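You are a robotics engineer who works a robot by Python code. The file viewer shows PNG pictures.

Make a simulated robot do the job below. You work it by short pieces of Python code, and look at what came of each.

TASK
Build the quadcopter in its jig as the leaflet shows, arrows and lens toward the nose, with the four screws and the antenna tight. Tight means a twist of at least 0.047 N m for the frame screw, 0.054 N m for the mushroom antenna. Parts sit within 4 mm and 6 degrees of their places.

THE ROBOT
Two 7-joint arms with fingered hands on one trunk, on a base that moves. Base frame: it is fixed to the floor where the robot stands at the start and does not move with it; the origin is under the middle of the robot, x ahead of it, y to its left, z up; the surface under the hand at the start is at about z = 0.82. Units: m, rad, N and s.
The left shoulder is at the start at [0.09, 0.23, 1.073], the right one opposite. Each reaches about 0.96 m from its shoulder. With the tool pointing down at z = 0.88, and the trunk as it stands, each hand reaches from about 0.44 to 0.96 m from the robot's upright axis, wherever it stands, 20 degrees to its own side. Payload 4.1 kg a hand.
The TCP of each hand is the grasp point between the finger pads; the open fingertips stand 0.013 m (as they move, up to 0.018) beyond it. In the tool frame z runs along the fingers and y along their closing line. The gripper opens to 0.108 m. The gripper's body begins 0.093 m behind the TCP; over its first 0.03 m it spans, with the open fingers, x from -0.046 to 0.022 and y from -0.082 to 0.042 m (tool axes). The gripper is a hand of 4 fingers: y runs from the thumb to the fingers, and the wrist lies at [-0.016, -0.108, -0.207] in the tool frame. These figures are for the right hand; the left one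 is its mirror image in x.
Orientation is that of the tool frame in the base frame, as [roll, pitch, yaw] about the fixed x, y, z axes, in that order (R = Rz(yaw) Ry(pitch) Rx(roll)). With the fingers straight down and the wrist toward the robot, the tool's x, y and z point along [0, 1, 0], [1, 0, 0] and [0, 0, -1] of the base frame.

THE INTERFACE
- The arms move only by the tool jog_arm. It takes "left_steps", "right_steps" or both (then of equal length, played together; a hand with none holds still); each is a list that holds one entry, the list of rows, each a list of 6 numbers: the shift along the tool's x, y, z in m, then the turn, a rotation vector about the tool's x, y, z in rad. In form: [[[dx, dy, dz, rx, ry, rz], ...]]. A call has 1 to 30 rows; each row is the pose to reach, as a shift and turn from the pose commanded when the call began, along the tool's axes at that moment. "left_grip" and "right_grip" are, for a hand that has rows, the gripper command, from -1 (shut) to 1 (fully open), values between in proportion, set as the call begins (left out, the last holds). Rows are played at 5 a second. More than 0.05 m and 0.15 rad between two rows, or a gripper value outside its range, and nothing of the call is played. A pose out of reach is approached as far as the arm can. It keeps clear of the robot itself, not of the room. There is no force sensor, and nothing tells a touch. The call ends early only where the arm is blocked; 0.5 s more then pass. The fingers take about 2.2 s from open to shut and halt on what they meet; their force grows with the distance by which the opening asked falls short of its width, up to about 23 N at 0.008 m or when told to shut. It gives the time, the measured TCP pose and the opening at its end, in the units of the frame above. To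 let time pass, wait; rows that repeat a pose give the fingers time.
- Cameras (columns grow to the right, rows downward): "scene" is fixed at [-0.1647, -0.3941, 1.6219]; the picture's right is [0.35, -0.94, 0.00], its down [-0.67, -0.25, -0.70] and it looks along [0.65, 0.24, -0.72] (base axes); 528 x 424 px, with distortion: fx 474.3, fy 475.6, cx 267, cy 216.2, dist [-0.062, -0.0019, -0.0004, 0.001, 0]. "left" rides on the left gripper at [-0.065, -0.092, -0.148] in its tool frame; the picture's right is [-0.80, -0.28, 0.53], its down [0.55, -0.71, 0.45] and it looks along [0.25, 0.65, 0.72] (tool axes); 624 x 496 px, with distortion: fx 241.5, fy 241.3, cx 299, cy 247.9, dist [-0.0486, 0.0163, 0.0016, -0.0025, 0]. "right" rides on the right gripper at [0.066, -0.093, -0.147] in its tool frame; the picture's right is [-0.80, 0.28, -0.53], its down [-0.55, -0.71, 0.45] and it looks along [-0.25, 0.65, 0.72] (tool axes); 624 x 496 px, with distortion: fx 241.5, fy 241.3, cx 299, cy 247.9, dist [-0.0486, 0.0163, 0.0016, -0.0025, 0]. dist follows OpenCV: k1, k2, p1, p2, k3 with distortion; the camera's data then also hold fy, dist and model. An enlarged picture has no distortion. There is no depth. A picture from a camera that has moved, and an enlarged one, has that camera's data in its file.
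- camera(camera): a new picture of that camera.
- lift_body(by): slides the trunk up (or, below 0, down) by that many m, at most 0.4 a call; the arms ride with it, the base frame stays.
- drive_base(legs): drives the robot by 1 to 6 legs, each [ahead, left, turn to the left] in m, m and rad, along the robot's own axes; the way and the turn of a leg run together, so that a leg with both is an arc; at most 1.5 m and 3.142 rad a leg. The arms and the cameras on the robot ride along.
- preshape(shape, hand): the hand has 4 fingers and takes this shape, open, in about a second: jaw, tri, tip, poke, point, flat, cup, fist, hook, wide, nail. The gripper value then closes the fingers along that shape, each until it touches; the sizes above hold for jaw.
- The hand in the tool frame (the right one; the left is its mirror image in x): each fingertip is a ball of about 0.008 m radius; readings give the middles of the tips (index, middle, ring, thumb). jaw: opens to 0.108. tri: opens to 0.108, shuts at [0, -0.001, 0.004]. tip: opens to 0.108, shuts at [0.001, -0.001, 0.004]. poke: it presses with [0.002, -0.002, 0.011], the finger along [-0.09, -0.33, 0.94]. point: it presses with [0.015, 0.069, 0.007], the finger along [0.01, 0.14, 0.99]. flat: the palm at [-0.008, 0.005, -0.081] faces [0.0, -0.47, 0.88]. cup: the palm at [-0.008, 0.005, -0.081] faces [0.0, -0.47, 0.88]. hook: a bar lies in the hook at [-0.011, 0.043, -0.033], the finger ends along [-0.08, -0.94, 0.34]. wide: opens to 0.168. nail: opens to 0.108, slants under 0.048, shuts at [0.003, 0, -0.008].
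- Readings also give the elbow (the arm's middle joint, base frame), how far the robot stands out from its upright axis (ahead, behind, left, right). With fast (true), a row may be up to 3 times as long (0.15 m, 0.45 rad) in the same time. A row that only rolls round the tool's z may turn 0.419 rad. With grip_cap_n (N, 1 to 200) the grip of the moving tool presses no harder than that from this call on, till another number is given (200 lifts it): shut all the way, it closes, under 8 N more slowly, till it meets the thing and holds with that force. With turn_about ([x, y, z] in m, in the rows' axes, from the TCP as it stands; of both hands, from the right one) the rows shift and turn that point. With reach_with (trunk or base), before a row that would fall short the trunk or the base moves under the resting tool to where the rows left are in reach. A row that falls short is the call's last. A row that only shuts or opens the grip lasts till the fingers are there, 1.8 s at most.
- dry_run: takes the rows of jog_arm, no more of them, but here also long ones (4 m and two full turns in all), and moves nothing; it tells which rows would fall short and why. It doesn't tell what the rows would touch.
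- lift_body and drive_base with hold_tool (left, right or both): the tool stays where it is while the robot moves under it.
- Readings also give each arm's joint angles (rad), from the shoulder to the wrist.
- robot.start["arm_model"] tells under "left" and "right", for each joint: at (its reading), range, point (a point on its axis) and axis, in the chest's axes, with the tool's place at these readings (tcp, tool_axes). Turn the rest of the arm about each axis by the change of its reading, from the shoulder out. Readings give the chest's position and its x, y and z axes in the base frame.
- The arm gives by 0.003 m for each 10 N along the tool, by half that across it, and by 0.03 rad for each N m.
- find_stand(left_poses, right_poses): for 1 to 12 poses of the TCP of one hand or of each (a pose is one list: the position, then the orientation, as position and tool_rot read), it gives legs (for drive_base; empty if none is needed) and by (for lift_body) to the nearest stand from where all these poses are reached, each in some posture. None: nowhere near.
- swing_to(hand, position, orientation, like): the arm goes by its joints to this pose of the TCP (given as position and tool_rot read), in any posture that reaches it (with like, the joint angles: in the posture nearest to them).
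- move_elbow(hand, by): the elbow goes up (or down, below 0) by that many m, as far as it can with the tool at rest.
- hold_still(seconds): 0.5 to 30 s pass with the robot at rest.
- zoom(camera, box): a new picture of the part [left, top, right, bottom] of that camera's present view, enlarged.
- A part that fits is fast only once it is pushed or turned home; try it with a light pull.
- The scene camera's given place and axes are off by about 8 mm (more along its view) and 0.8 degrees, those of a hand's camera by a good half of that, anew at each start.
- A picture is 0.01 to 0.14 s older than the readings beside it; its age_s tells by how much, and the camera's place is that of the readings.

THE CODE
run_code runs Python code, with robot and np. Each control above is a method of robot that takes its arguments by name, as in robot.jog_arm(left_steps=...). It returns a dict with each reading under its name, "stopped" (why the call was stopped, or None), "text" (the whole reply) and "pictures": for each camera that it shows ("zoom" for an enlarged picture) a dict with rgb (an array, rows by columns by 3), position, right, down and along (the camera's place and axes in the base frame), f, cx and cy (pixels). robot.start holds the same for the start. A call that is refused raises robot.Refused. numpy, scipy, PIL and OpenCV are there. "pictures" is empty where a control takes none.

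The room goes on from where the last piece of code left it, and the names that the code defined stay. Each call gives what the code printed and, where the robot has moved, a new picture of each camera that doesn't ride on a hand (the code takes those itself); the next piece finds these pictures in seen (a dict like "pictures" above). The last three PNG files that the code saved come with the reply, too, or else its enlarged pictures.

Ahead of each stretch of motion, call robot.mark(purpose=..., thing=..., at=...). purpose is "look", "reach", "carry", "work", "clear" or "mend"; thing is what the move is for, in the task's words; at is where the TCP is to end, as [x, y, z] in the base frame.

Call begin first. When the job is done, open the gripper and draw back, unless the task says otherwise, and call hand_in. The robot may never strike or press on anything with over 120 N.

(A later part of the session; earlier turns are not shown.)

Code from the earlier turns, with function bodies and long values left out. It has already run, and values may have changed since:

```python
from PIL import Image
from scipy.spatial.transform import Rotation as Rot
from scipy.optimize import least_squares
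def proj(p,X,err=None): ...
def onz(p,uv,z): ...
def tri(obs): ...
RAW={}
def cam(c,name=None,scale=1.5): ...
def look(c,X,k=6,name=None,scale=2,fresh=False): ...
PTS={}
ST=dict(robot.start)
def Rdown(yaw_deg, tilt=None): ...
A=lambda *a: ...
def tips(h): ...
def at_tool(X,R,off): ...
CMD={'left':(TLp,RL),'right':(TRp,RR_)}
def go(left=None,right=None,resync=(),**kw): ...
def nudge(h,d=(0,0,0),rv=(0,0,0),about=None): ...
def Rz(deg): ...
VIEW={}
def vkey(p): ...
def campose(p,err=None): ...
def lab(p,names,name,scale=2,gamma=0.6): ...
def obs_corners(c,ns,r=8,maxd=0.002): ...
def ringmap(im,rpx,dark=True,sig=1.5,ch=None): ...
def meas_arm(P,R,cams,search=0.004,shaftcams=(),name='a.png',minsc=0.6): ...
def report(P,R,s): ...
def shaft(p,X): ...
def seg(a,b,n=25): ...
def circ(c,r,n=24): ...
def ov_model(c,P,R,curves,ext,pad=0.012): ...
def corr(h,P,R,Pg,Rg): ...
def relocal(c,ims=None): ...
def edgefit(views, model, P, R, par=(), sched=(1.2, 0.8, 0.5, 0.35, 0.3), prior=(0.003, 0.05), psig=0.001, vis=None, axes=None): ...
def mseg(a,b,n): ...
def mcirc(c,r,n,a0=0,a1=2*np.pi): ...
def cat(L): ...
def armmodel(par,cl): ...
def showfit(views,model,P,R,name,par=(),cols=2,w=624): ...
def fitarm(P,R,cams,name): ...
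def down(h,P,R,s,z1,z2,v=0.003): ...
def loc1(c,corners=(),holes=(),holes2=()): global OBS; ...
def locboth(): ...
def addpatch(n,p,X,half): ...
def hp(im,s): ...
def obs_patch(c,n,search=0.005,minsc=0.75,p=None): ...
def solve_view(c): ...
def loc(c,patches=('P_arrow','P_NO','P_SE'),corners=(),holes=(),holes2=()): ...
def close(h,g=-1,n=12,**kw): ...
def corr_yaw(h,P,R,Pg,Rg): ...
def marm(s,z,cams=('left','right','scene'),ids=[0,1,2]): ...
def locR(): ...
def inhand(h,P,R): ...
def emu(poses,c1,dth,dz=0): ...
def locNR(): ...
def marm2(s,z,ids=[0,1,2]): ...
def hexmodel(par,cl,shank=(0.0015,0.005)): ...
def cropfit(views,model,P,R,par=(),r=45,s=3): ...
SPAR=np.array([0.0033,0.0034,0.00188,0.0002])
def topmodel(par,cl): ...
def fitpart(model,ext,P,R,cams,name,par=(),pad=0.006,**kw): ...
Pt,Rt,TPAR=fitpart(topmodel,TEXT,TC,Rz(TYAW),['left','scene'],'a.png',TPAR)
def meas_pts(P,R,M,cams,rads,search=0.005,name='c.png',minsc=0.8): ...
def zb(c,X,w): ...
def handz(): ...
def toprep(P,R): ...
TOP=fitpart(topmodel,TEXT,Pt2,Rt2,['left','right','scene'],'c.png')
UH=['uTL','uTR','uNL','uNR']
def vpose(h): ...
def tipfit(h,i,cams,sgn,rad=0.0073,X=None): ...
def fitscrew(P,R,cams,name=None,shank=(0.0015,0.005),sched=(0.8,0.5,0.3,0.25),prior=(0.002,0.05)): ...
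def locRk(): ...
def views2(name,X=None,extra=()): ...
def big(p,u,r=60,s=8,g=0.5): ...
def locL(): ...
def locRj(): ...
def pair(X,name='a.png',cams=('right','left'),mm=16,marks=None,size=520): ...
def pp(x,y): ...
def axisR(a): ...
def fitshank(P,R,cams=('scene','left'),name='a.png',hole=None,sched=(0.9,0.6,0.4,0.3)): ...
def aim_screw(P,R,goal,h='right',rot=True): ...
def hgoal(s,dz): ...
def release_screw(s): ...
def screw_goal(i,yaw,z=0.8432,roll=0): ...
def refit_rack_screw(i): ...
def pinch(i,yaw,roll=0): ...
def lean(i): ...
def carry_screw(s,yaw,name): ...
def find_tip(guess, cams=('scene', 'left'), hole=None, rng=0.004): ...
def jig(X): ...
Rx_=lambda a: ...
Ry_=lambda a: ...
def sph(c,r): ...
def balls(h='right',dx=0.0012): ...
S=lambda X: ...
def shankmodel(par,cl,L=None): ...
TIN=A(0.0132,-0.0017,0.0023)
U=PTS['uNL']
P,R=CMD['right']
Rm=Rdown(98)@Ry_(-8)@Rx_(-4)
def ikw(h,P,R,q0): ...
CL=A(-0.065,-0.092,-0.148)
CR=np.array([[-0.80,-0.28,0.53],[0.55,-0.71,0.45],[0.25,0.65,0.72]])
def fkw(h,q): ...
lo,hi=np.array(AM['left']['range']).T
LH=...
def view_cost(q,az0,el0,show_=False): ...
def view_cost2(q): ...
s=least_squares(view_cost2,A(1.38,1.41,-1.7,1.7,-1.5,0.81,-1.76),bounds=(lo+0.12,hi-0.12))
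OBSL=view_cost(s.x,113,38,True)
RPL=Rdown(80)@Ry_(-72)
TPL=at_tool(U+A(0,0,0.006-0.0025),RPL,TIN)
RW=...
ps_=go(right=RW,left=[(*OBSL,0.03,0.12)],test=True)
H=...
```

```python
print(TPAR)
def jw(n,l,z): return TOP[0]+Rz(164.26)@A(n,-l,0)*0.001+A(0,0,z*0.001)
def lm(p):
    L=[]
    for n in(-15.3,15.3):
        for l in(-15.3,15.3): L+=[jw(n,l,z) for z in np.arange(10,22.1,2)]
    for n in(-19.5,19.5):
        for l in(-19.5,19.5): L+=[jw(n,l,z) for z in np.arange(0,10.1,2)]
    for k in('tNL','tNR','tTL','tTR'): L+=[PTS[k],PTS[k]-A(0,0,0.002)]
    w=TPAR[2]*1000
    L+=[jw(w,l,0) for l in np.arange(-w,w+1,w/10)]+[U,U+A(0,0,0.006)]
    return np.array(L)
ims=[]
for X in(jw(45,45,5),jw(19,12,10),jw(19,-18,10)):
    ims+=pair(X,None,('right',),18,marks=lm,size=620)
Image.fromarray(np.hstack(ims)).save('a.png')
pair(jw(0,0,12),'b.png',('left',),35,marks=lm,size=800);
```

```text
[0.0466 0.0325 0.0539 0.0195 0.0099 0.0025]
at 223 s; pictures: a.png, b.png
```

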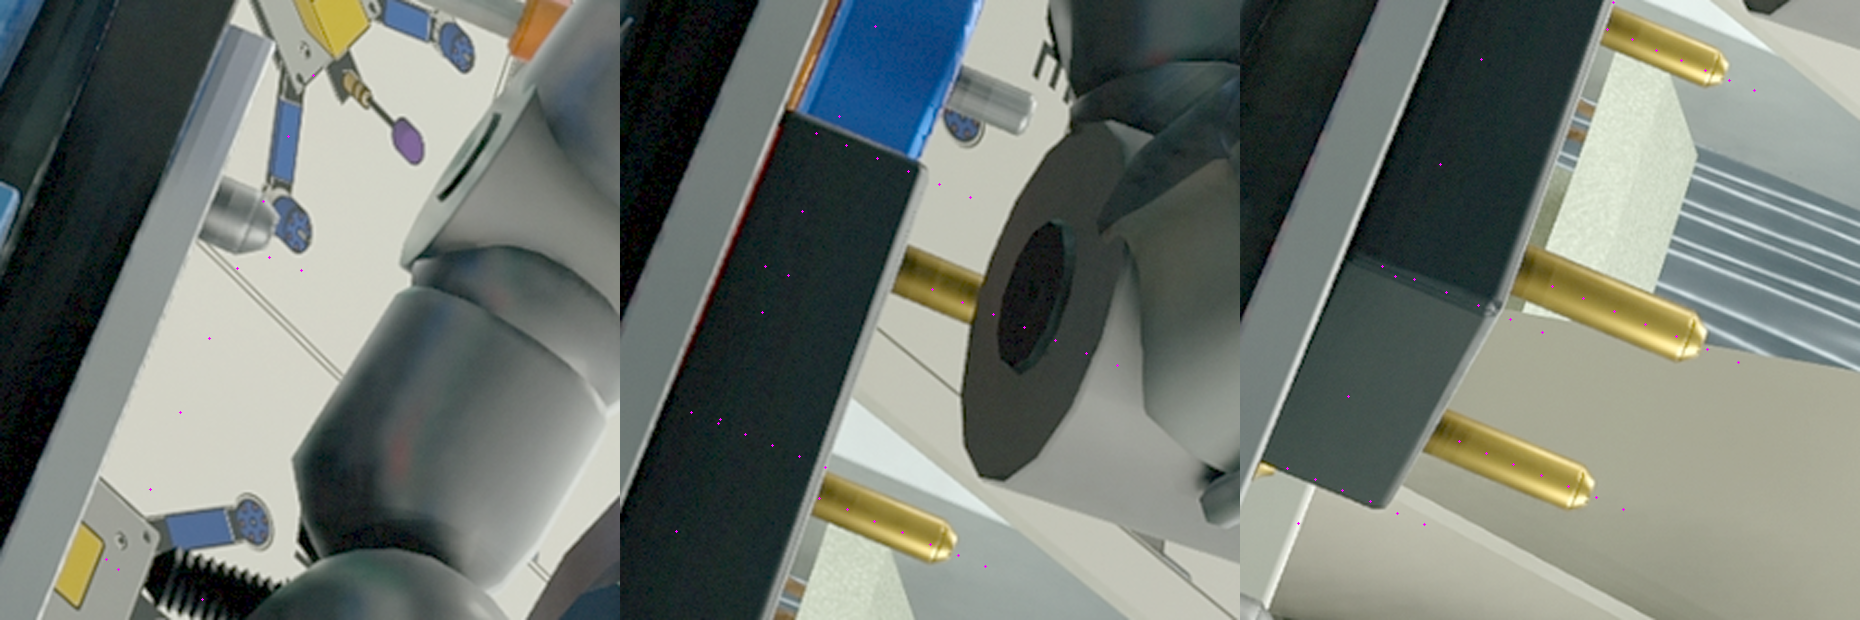

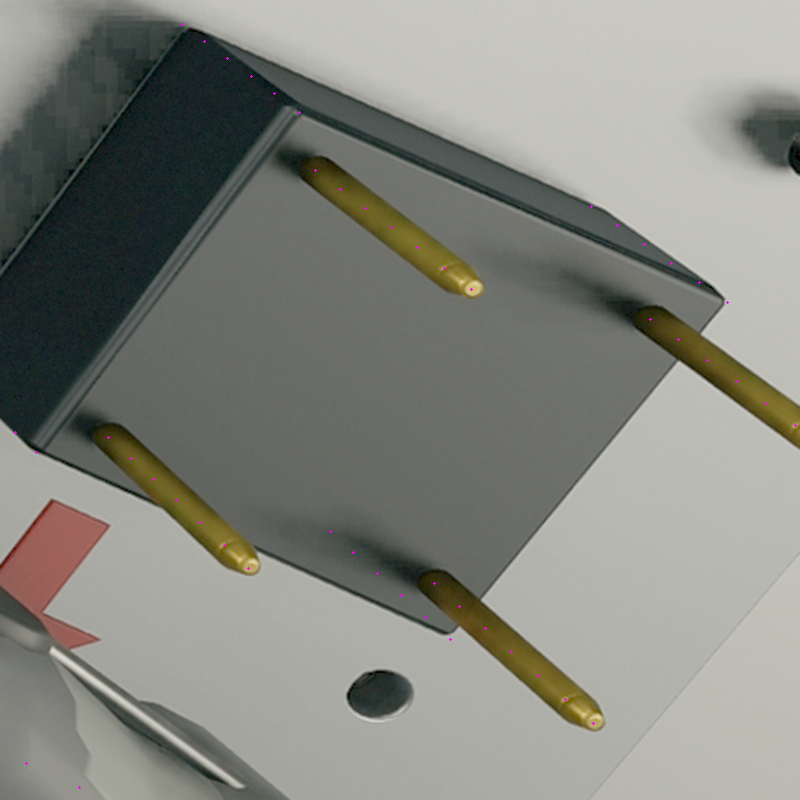

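```python
def solve_manual(c,obs,sig=(0.002,0.006)):
    k=vkey(RAW[c])
    def res(x):
        VIEW[k]=x; return np.r_[np.concatenate([(proj(p,X)-uv)/1.0 for p,uv,X in obs]),x/np.array([sig[0]]*3+[sig[1]]*3)]
    s=least_squares(res,np.zeros(6),x_scale=0.001); res(s.x); print('view',np.round(s.x*1000,1),'px',[round(float(np.linalg.norm(proj(p,X)-uv)),1) for p,uv,X in obs])
obs=[]
pair(jw(45,45,5),None,('right',),18,size=620); obs+=[(*pp(274,43),jw(53.9,53.9,0)),(*pp(279,226),A(*PTS['tNL'][:2],0.8687))]
pair(jw(19,12,10),None,('right',),18,size=620); obs+=[(*pp(927-620,168),jw(19.3,19.3,9.9)),(*pp(956-620,547),jw(-15.3,15.3,22))]
pair(jw(19,-18,10),None,('right',),18,size=620); obs+=[(*pp(1706-1240,343),jw(15.3,-15.3,22)),(*pp(1594-1240,493),jw(-15.3,-15.3,22)),(*pp(1500-1240,308),jw(19.3,-19.3,9.9)),(*pp(1385-1240,508),jw(-19.3,-19.3,9.9))]
solve_manual('right',obs)
pair(U+A(0,0,0.006),None,('left','right'),20,size=700)
pair(U+A(0,0,0.006),'b.png',('left','right'),12,size=700,marks=lm);
```

```text
view [ 1.7  2.8  2.4  2.4  1.  -1. ] px [4.9, 5.6, 3.2, 0.9, 1.5, 2.1, 1.3, 2.5]
at 223 s; pictures: b.png
```

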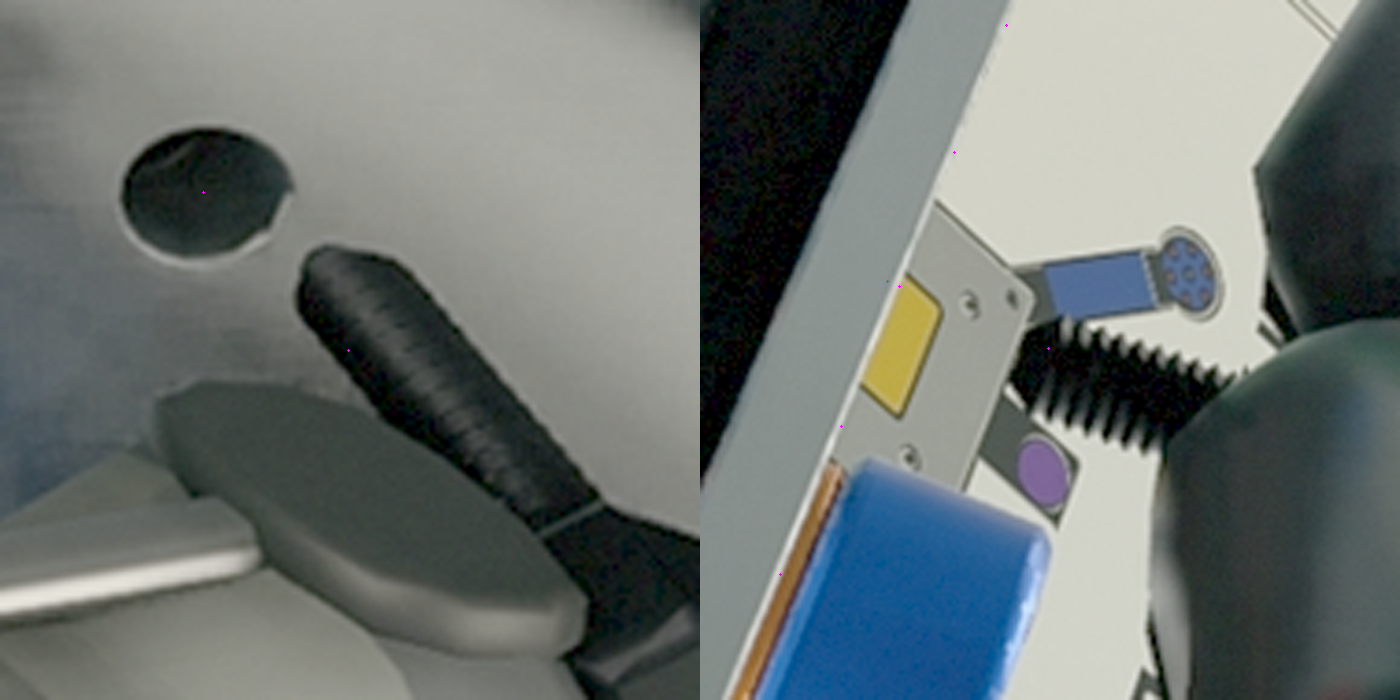

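```python
T3,e=tri([pp(343,288),pp(1018,351)]); print((T3-U)*1000,e)
print([np.round((proj(p,X)-uv),1).tolist() for p,uv,X in obs])
STOP=0.006
Ps,Rs_=fitshank(T3,axisR(A(0.09,0,1)),cams=('left','right'),hole=U,sched=(0.5,0.35,0.25))
Pv,Rv=vpose('right'); print('tip in tool',Rv.T@(Ps-Pv)*1000)
```

```text
[1.6462 0.0354 5.1722] [7.612658942931698e-05, 7.612658942923499e-05]
[[3.0, -3.8], [-4.8, 2.8], [2.6, 1.9], [-0.9, -0.0], [-1.4, -0.3], [-1.9, 1.0], [1.3, -0.1], [2.1, -1.3]]
 fit: [('left', 30, 0.09), ('right', 30, 0.07)] P [ 0.3857 -0.0681  0.87  ] ypr [-4.21  2.24 -5.72] 
tip [ 0.3857 -0.0681  0.87  ] lean deg (x,y) [2.6 5.5] tip-hole mm [1.94 0.09 5.29]
tip in tool [14.2189 -2.3909 -0.3033]
at 223 s; pictures: a.png
```

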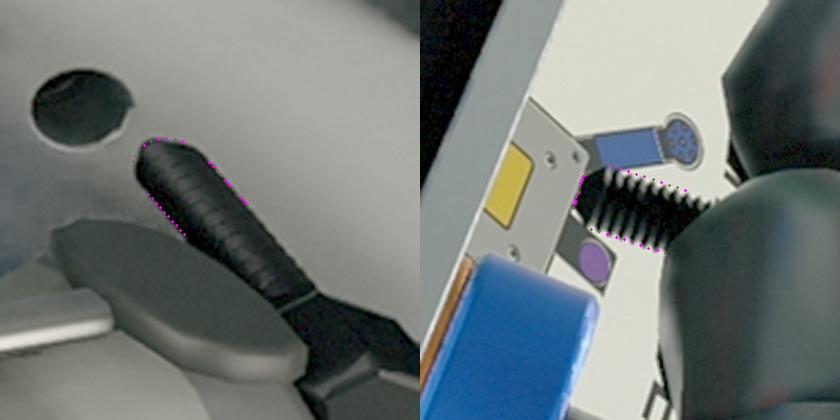

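```python
Ps=(Ps+T3)/2
Q=Rot.from_rotvec([np.radians(3),0,0]).as_matrix(); Pc,Rc=CMD['right']; g=hgoal('NL',0.0012)
r=go(right=[(g+Q@(Pc-Ps),Q@Rc,0.003,0.03)]); print(ST['right_fingertips'])
loc('left',patches=(),holes=[UH]); cam('right')
LMR=[jw(19.3,19.3,9.9),jw(-15.3,15.3,22),jw(15.3,-15.3,22),jw(-15.3,-15.3,22),A(*PTS['tNL'][:2],0.8692)]
VIEW[vkey(RAW['right'])]=A(1.7,2.8,2.4,2.4,1,-1)/1000
a=pair(U+A(0,0,0.003),None,('left','right'),12,size=620,marks=lm)
b=[pair(X,None,('right',),4,size=310,marks=lambda p:np.array([X]))[0] for X in (LMR[0],LMR[1],LMR[2],LMR[4])]
Image.fromarray(np.hstack(a+[np.vstack([np.hstack(b[:2]),np.hstack(b[2:])])])).save('a.png')
```

```text
err mm [2.0282 0.1633 0.1944] mrad [-1.8  0.2 -1.4] | right t 224.8 [ 0.3864 -0.0673  0.8777] yaw 79.91 z [ 0.9363 -0.1506 -0.3171] w 0.0002 q [ 0.32  0.29 -1.07  2.05 -0.26 -0.71 -0.66] el [-0.0545, -0.3555, 0.8301]
[[0.0029, 0.0062, -0.0067], [-0.009, -0.0044, -0.0578], [-0.0267, -0.0073, -0.0662], [0.0025, -0.0079, -0.0087]]
('loc left 2 pts, med px 0.31 bad []', array([ 0.1,  0.2, -0.2, -2.3,  1.4, -1. ]))
at 225 s; pictures: scene, a.png
```

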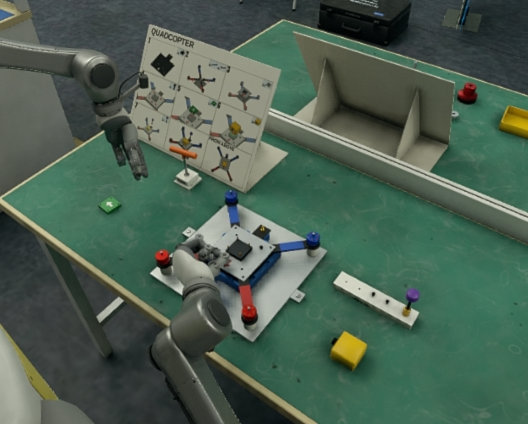

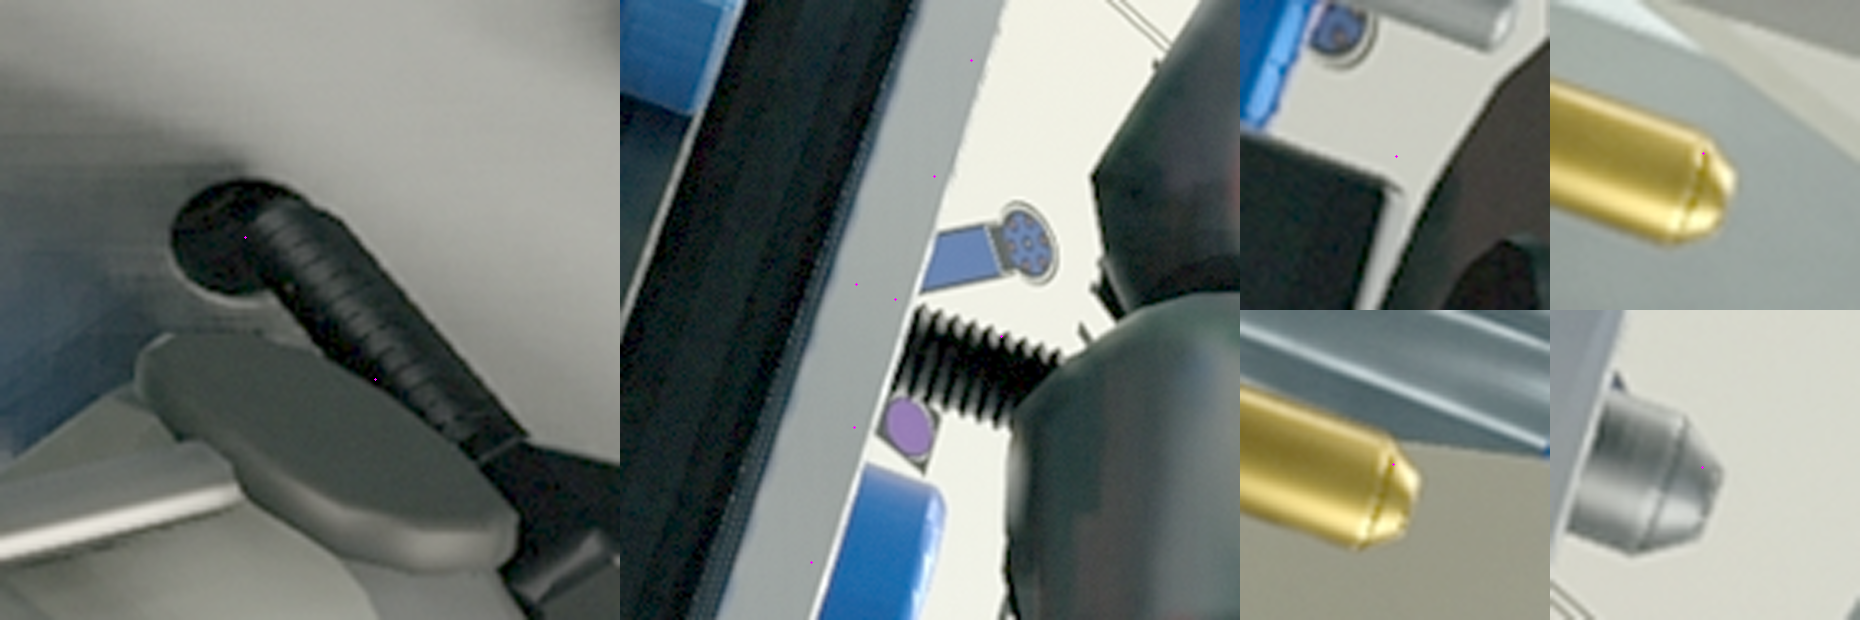

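```python
obs=[]
for X,(x,y) in zip((LMR[0],LMR[1],LMR[2],LMR[4]),[(1402-1240,192),(1730-1550,200),(1414-1240,510-310),(1718-1550,499-310)]):
    pair(X,None,('right',),4,size=310); obs.append((*pp(x,y),X))
solve_manual('right',obs)
pair(U+A(0,0,0.003),None,('left','right'),12,size=620)
T3,e=tri([pp(281,243),pp(893,346)]); print((T3-U)*1000,e)
def sidemodel(par,cl):
    d=cl[:2]/np.linalg.norm(cl[:2]); n=A(-d[1],d[0],0)*0.00188
    if abs(cl[2])/np.linalg.norm(cl)<0.25: return cat([mseg(n+[0,0,0.0022],n+[0,0,0.006],10),mseg(-n+[0,0,0.0022],-n+[0,0,0.006],10)])
    return cat([mseg(n+[0,0,0.002],n+[0,0,0.011],10),mseg(-n+[0,0,0.002],-n+[0,0,0.007],10),mcirc([0,0,0.012],0.002,6,np.arctan2(d[1],d[0])-1,np.arctan2(d[1],d[0])+1)])
vs=[look(c,T3,6) for c in('left','right')]; P2,R2,_=edgefit(vs,sidemodel,T3,axisR(A(0.05,0.04,1)),sched=(0.5,0.35,0.25),prior=(0.0007,0.05)); print((P2-U)*1000,np.degrees(R2[:2,2]))
pair(U+A(0,0,0.003),'a.png',('left','right'),12,size=620,marks=lambda p:np.vstack([P2+sidemodel((),R2.T@(campose(p)[0]-P2))[0]@R2.T,[P2,U],lm(p)]));
```

```text
view [1.6 2.  3.2 2.5 0.  2.4] px [2.2, 1.1, 0.4, 0.7]
[ 1.2579 -0.7664  1.6826] [0.000843882032509279, 0.0008438820325095276]
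 fit: [('left', 19, 0.07), ('right', 15, 0.03)] P [ 0.3843 -0.0692  0.8661] ypr [-0.03  1.77 -1.92] 
[ 0.5326 -1.0277  1.4117] [1.7688 1.9189]
at 225 s; pictures: a.png
```

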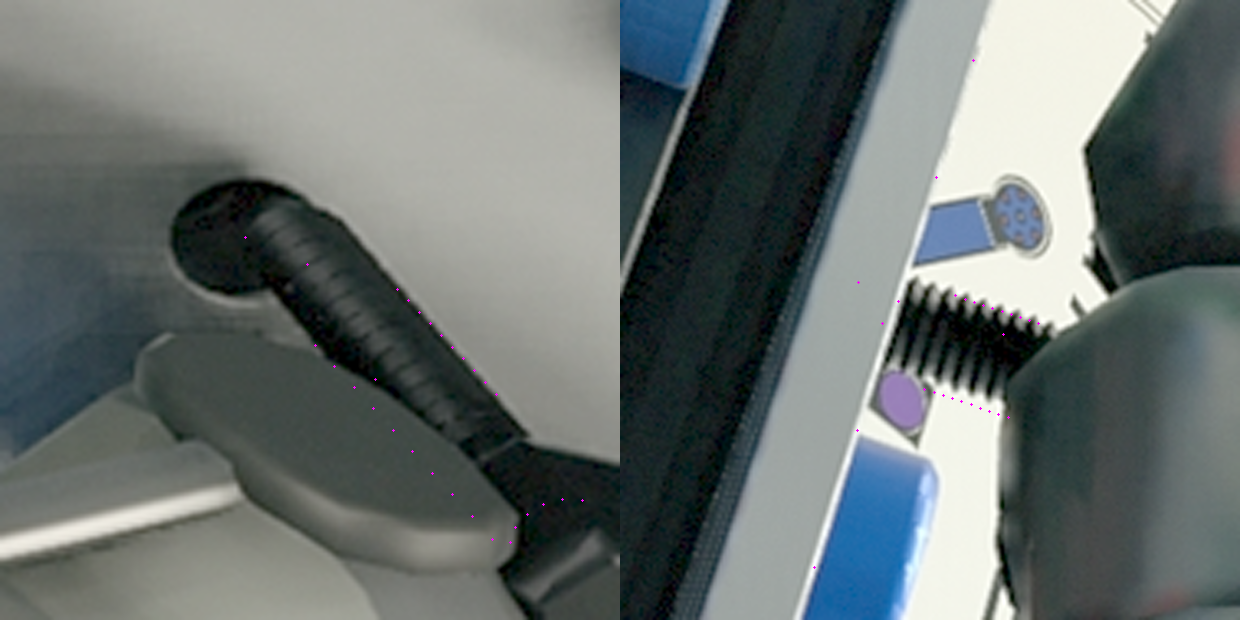

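```python
def chk(name='a.png'):
    loc('left',patches=(),holes=[UH]); v=VIEW[vkey(RAW['right'])].copy(); cam('right'); VIEW[vkey(RAW['right'])]=v
    a=pair(U+A(0,0,0.003),None,('left','right'),12,size=620,marks=lambda p:U+np.outer(np.arange(0,0.0101,0.001),A(0,0,1)))
    b=[pair(X,None,('right',),4,size=310,marks=lambda p:np.array([X]))[0] for X in (LMR[0],LMR[1],LMR[2],LMR[4])]
    Image.fromarray(np.hstack(a+[np.vstack([np.hstack(b[:2]),np.hstack(b[2:])])])).save(name)
r=go(right=[(*nudge('right',(-0.0004,0.001,0)),0.002)]); print(ST['right_fingertips']); chk()
```

```text
err mm [ 1.5282  0.3633 -0.3056] mrad [-3.3  0.7 -1.1] | right t 225.5 [ 0.3855 -0.0661  0.8772] yaw 79.92 z [ 0.9362 -0.1508 -0.3174] w 0.0002 q [ 0.32  0.28 -1.07  2.06 -0.26 -0.72 -0.66] el [-0.058, -0.3575, 0.8318]
[[0.0034, 0.0063, -0.0078], [-0.009, -0.0044, -0.0578], [-0.0267, -0.0073, -0.0662], [0.0025, -0.0079, -0.0087]]
('loc left 2 pts, med px 0.30 bad []', array([ 0.1,  0.2, -0.2, -2.1,  1.4, -1. ]))
at 225 s; pictures: scene, a.png
```

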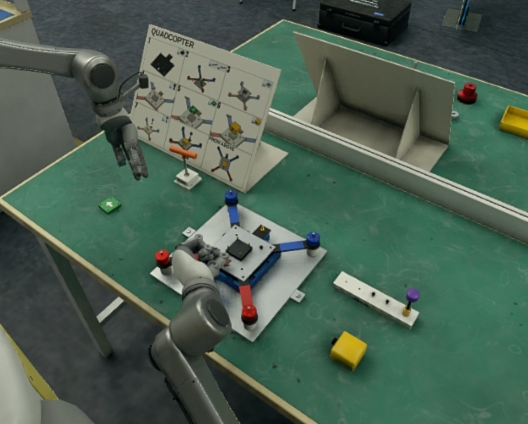

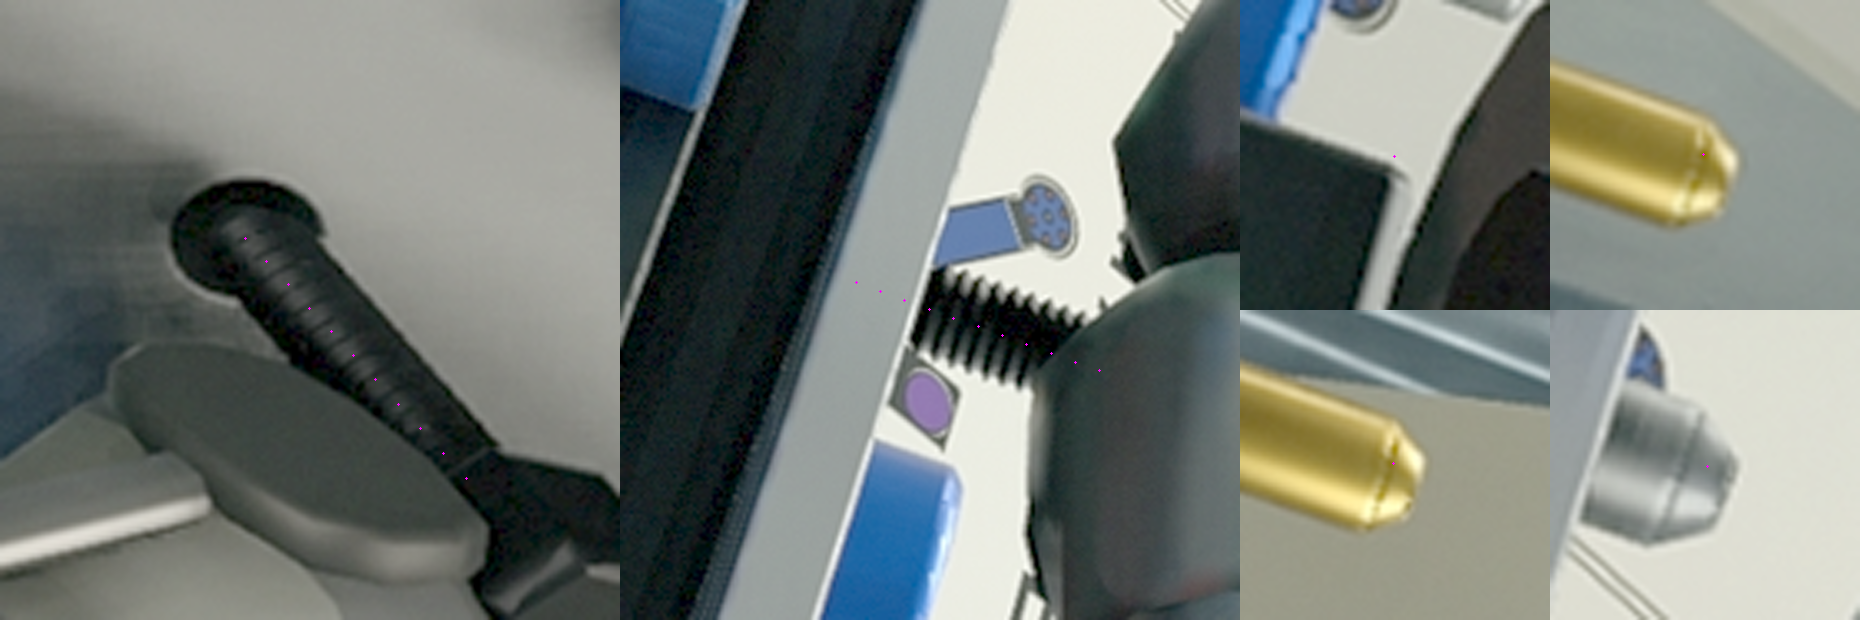

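```python
r=go(right=[(*nudge('right',(-0.0002,-0.0003,-0.003)),0.0012)]); print(ST['right_fingertips']); chk()
```

```text
err mm [ 1.7282  1.1633 -1.2056] mrad [-1.8  0.2 -1.4] | right t 227.0 [ 0.3855 -0.0656  0.8733] yaw 79.91 z [ 0.9363 -0.1506 -0.3171] w 0.0002 q [ 0.32  0.28 -1.07  2.05 -0.26 -0.71 -0.66] el [-0.0627, -0.354, 0.8309]
[[0.0034, 0.0063, -0.0078], [-0.009, -0.0044, -0.0578], [-0.0267, -0.0073, -0.0662], [0.0025, -0.0079, -0.0087]]
('loc left 2 pts, med px 0.33 bad []', array([ 0.1,  0.2, -0.2, -2.2,  1.4, -1.1]))
at 227 s; pictures: scene, a.png
```

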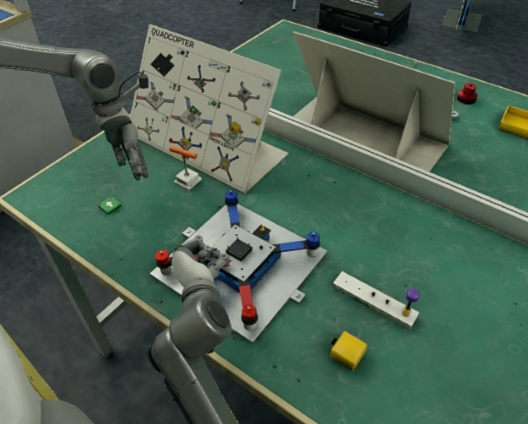

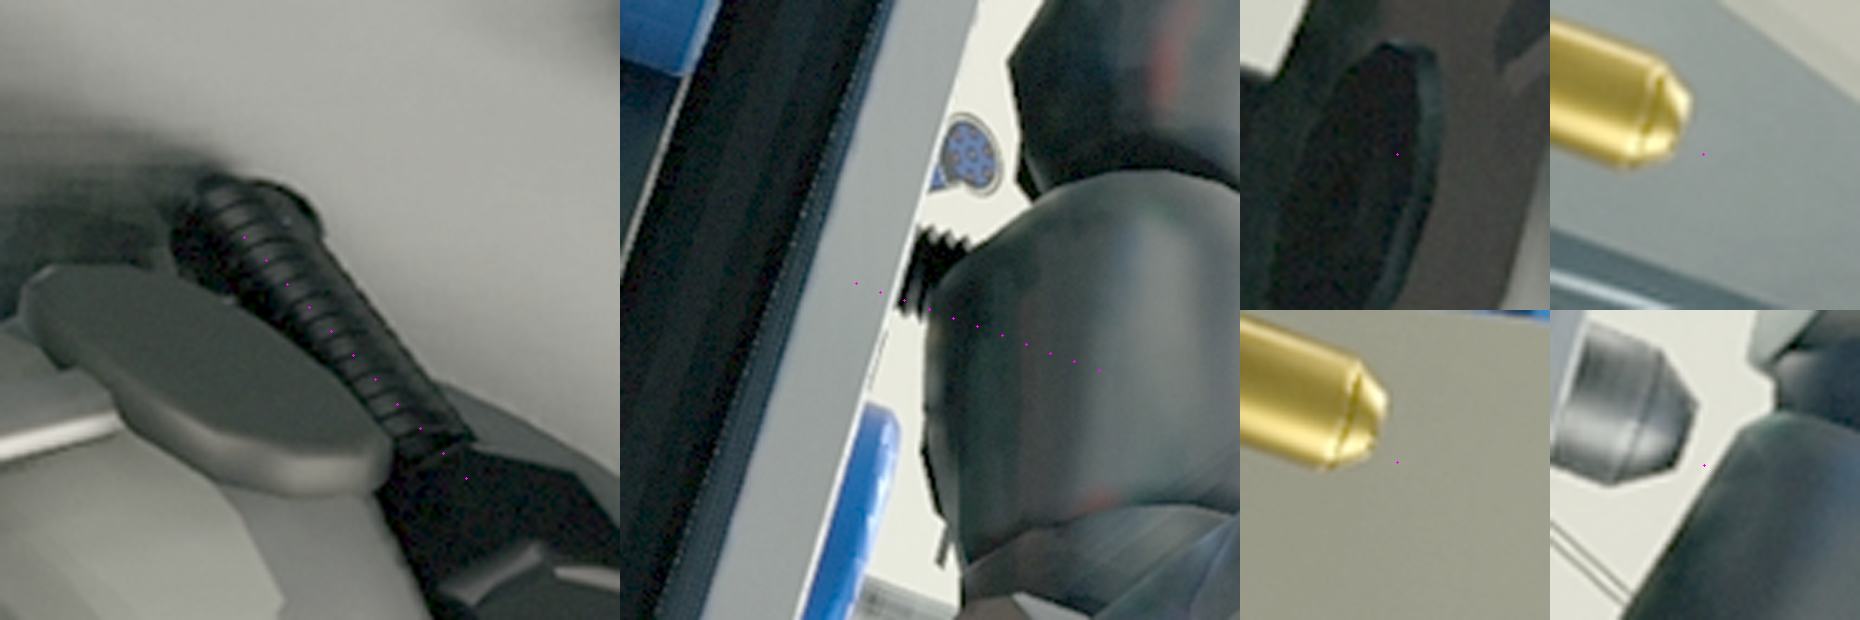

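```python
r=go(right=[(*nudge('right',(-0.0002,-0.0001,0.0008)),0.001),(*nudge('right',(-0.0013,-0.0006,0.0008)),0.001)]); print(ST['right_fingertips']); chk()
```

```text
err mm [0.5282 0.9633 0.0944] mrad [-1.8  0.2 -1.4] | right t 228.5 [ 0.383  -0.0664  0.8754] yaw 79.91 z [ 0.9363 -0.1506 -0.3171] w 0.0002 q [ 0.32  0.29 -1.07  2.06 -0.26 -0.71 -0.66] el [-0.0567, -0.3563, 0.8322]
[[0.0036, 0.0067, -0.0075], [-0.0087, -0.0033, -0.0582], [-0.0267, -0.0073, -0.0662], [0.0025, -0.0079, -0.0087]]
('loc left 2 pts, med px 0.33 bad []', array([ 0.1,  0.2, -0.2, -2.3,  1.4, -1.1]))
at 228 s; pictures: scene, a.png
```

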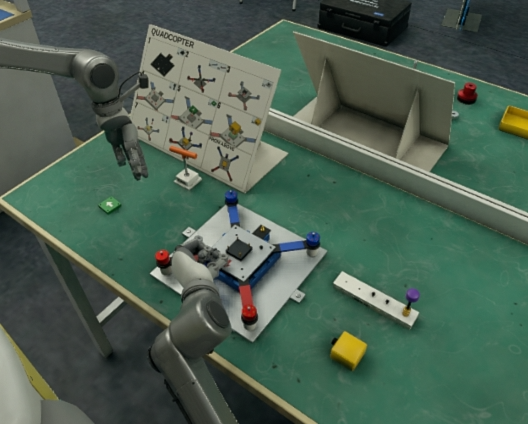

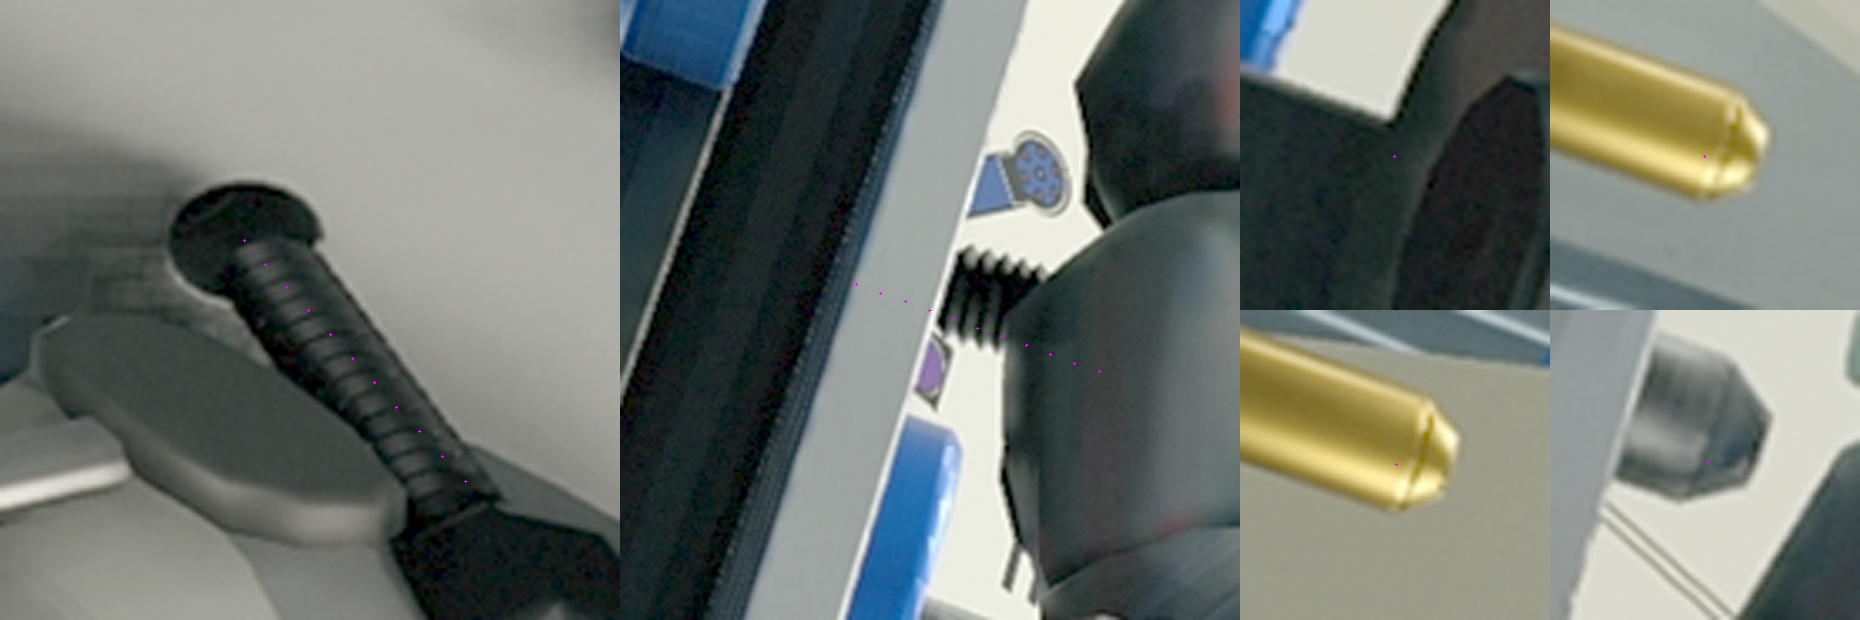

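```python
r=go(right=[(*nudge('right',(-0.0001,0,-0.002)),0.001)]); print(ST['right_fingertips']); chk()
```

```text
err mm [-0.6718  1.1633 -0.8056] mrad [-1.8  0.2 -1.4] | right t 230.0 [ 0.3817 -0.0662  0.8725] yaw 79.91 z [ 0.9363 -0.1506 -0.3171] w 0.0002 q [ 0.31  0.29 -1.07  2.05 -0.26 -0.7  -0.66] el [-0.0609, -0.354, 0.83]
[[0.0049, 0.0064, -0.0068], [-0.0087, -0.0033, -0.0582], [-0.0267, -0.0073, -0.0662], [0.0017, -0.0067, -0.0093]]
('loc left 2 pts, med px 0.32 bad []', array([ 0.1,  0.2, -0.2, -2.3,  1.4, -1.2]))
at 230 s; pictures: scene, a.png
```

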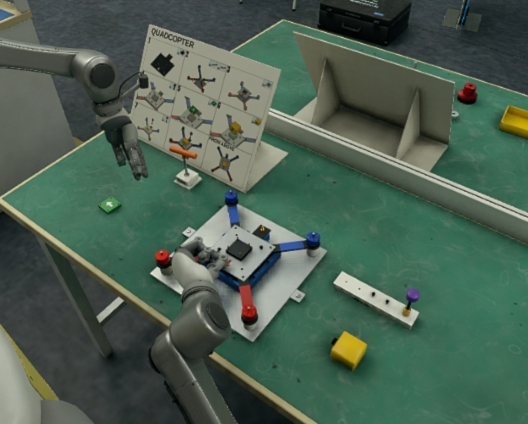

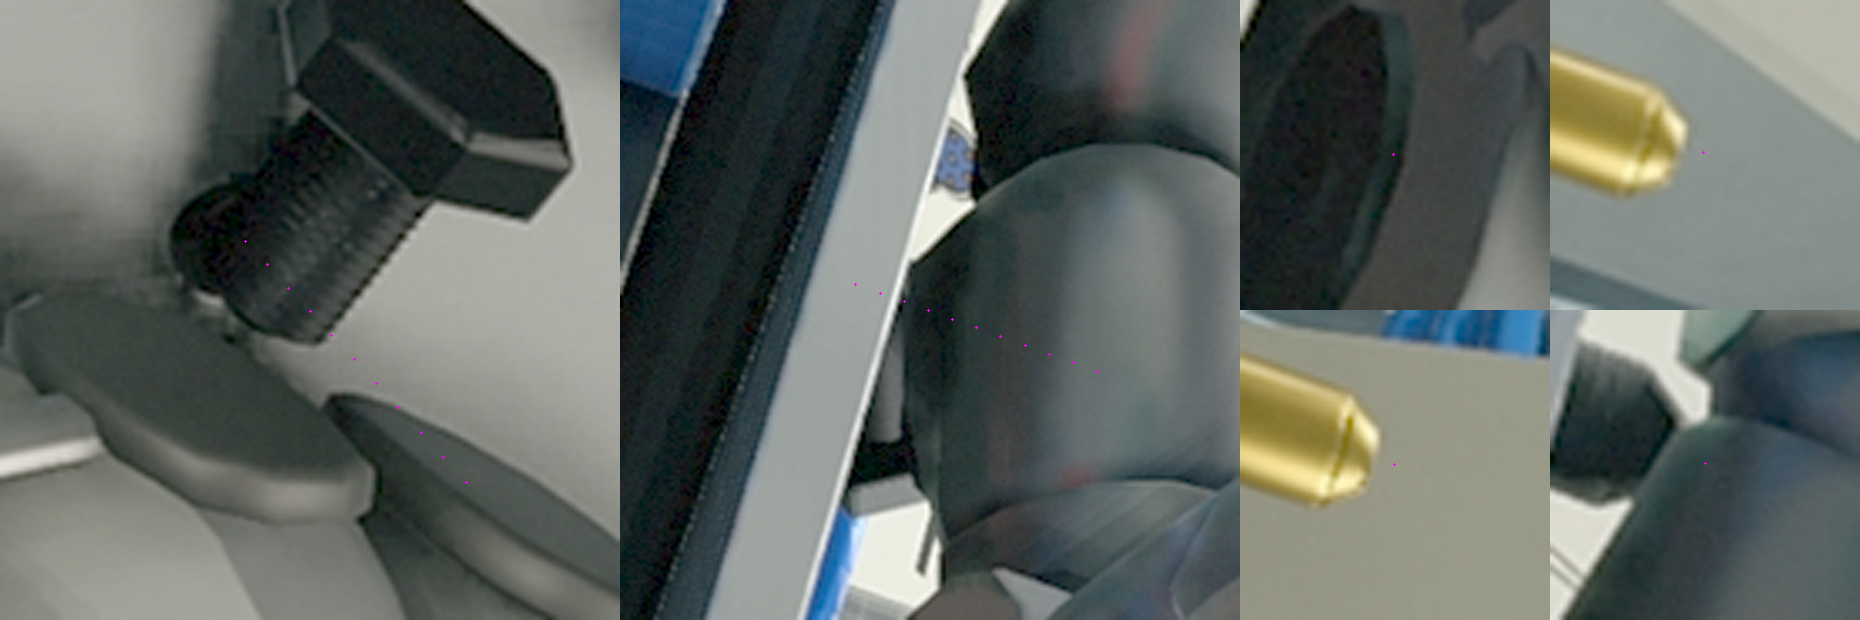

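```python
cam('scene'); loc('left',patches=(),holes=[UH]); cam('right')
pair(U+A(0.005,0,0.003),'a.png',('left','scene'),25,size=800,marks=lambda p:U+np.outer(np.arange(0,0.0101,0.001),A(0,0,1)));
pair(PTS['uTR']+A(0,0,0.003),'b.png',('left','scene'),12,size=500,marks=lambda p:PTS['uTR']+np.outer(np.arange(0,0.0101,0.001),A(0,0,1)));
```

```text
('loc left 2 pts, med px 0.32 bad []', array([ 0.1,  0.2, -0.2, -2.2,  1.4, -1.2]))
at 230 s; pictures: a.png, b.png
```

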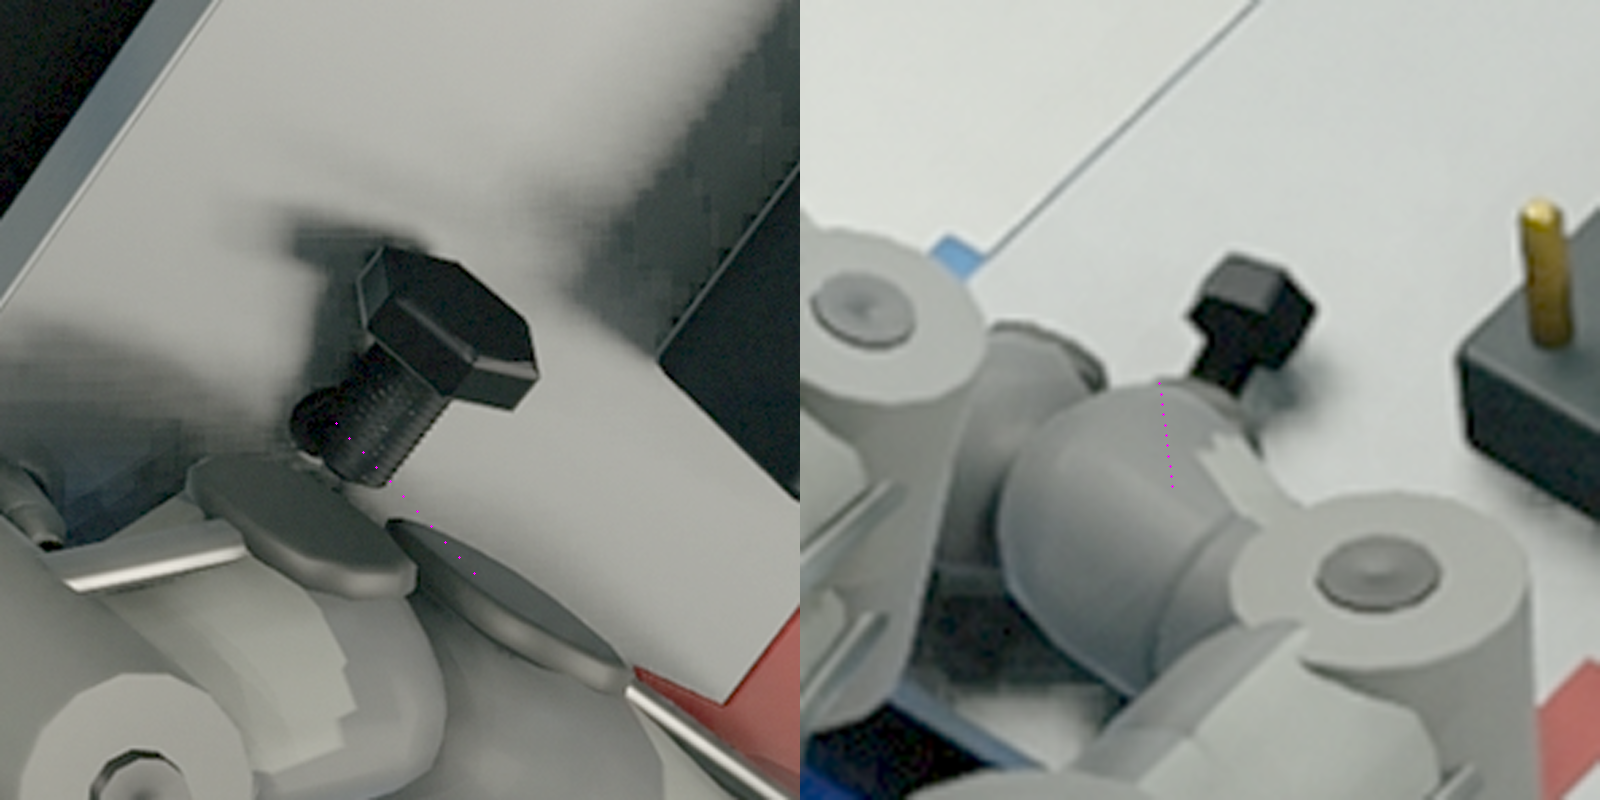

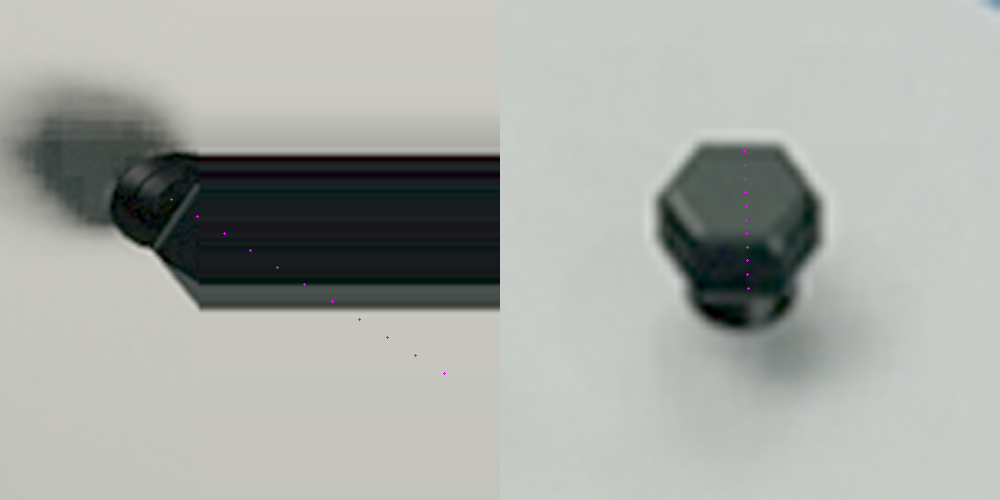

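```python
pair(U+A(0.005,0,0.003),None,('left','scene'),25,size=800)
Hs,e=tri([pp(445,325),pp(1253,308)]); print(Hs,e,jig(Hs)*1000)
Ts=onz(*pp(358,462),0.867); print(Ts,jig(Ts)*1000)
def lyingmodel(par,cl):
    d=cl[:2]/np.linalg.norm(cl[:2]); n=A(-d[1],d[0],0)*0.00188
    return cat([hexmodel((),cl,None),mseg(n+[0,0,-0.007],n+[0,0,-0.014],10),mseg(-n+[0,0,-0.007],-n+[0,0,-0.014],10)])
def lyingR(sd,slope=6.5):
    z=-sd*np.cos(np.radians(slope))+A(0,0,np.sin(np.radians(slope))); y=np.cross(z,A(0,0,1)); y/=np.linalg.norm(y); return np.c_[np.cross(y,z),y,z]
sd=Ts-Hs; sd[2]=0; sd/=np.linalg.norm(sd); print(np.degrees(np.arctan2(sd[1],sd[0])),np.linalg.norm(Ts-Hs))
Rl=lyingR(sd); Pl=Hs+Rl[:,2]*0.0017
def hexw(P,R):
    V=np.array([[0.00404*np.cos(np.pi/6+k*np.pi/3),0.00404*np.sin(np.pi/6+k*np.pi/3),0] for k in range(7)]); L=[]
    for z in(0,-0.0034):
        for k in range(6): L+=[mseg(V[k]+[0,0,z],V[k+1]+[0,0,z],5)[0]]
    L+=[mcirc([0,0,-0.0154],0.0018,14)[0]]
    return P+np.vstack(L)@R.T
pair(Hs+sd*0.005,'a.png',('left','scene'),14,size=600,marks=lambda p:hexw(Pl,Rl));
```

```text
[ 0.3954 -0.0685  0.8688] [0.00030321262814085224, 0.00030321262814083576] [ 21.161  -35.217    3.8391]
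[ 0.3832 -0.0678  0.867 ] [ 33.0581 -32.5719   2.0275]
176.79476236515234 0.01232148311681666
at 230 s; pictures: a.png
```

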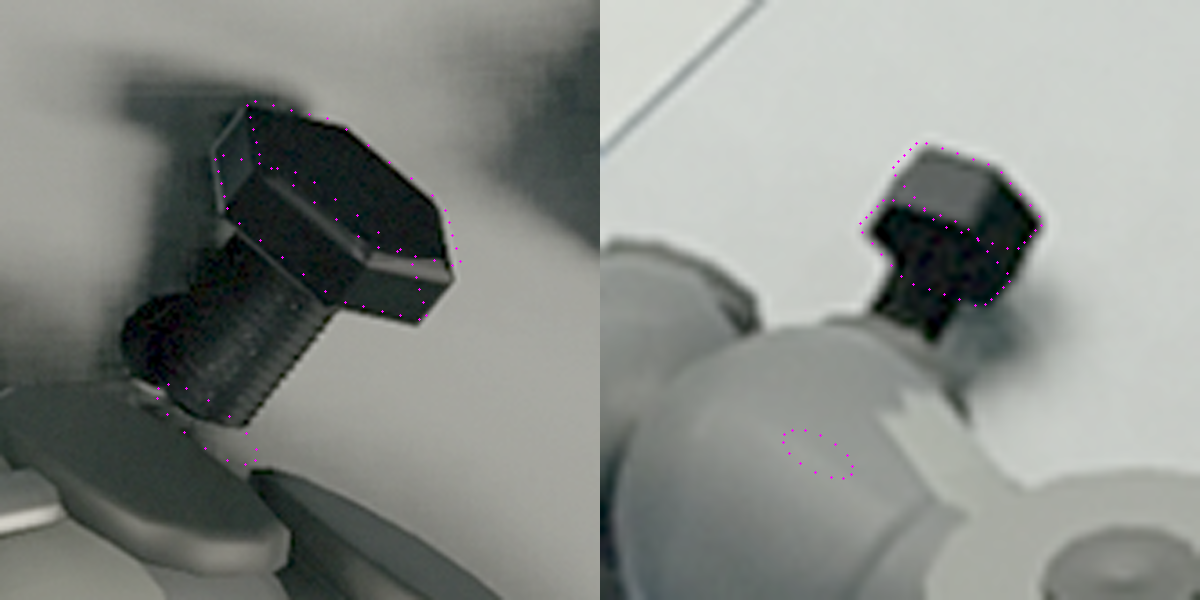

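```python
def wire(par,cl):
    L=[]; rc=0.0035/np.cos(np.pi/6); hh=0.0034; V=lambda k,z,r=rc: A(r*np.cos(np.pi/6+k*np.pi/3),r*np.sin(np.pi/6+k*np.pi/3),z)
    front=[np.cos((k+1)*np.pi/3)*cl[0]+np.sin((k+1)*np.pi/3)*cl[1]>0.0035+0.03*np.linalg.norm(cl) for k in range(6)]; up=cl[2]>0
    for k in range(6):
        if front[k]==up: L+=[mseg(V(k,-hh),V(k+1,-hh),6)]
        else: L+=[mseg(V(k,-0.0002,rc-0.0002),V(k+1,-0.0002,rc-0.0002),6)]
        if front[k]!=front[k-1]: L+=[mseg(V(k,-0.0004),V(k,-hh),4)]
    d=cl[:2]/np.linalg.norm(cl[:2]); n=A(-d[1],d[0],0)*0.0019
    if up: L+=[mseg(s*n+[0,0,-0.006],s*n+[0,0,-0.013 if (s*n)[0]*Rl[2,0]>0 else -0.0095],10) for s in(-1,1)]
    else: L+=[mseg(s*n+[0,0,-0.007],s*n+[0,0,-0.009],4) for s in(-1,1)]
    return cat(L)
vs=[look(c,Hs+sd*0.005,6) for c in('left','scene')]
Pl2,Rl2,_=edgefit(vs,wire,Pl,Rl,sched=(0.6,0.4,0.3,0.25),prior=(0.002,0.15))
print('slope',np.degrees(np.arcsin(Rl2[2,2])),'dir',np.degrees(np.arctan2(-Rl2[1,2],-Rl2[0,2])),'head',jig(Pl2-Rl2[:,2]*0.0017)*1000,'tip',jig(Pl2-Rl2[:,2]*0.0152)*1000,jig(U)*1000,'roll',np.degrees(np.arcsin(Rl2[2,1])))
pair(Hs+sd*0.006,'a.png',('left',),10,size=900,marks=lambda p:np.vstack([hexw(Pl2,Rl2),mcirc(U,0.00255,40)[0]]));
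print(SPAR)
```

```text
fit: [('left', 63, 0.08), ('scene', 52, 0.16)] P [ 0.397  -0.0687  0.8691] ypr [164.71 -77.09  12.91] 
slope 12.578733959699967 dir 177.93912303330885 head [ 21.2307 -35.1068   3.7598] tip [ 34.0329 -31.9909   0.8197] [ 32.4543 -32.364   -0.2507] roll 2.8604408537201405
[0.0033 0.0034 0.0019 0.0002]
at 230 s; pictures: a.png
```

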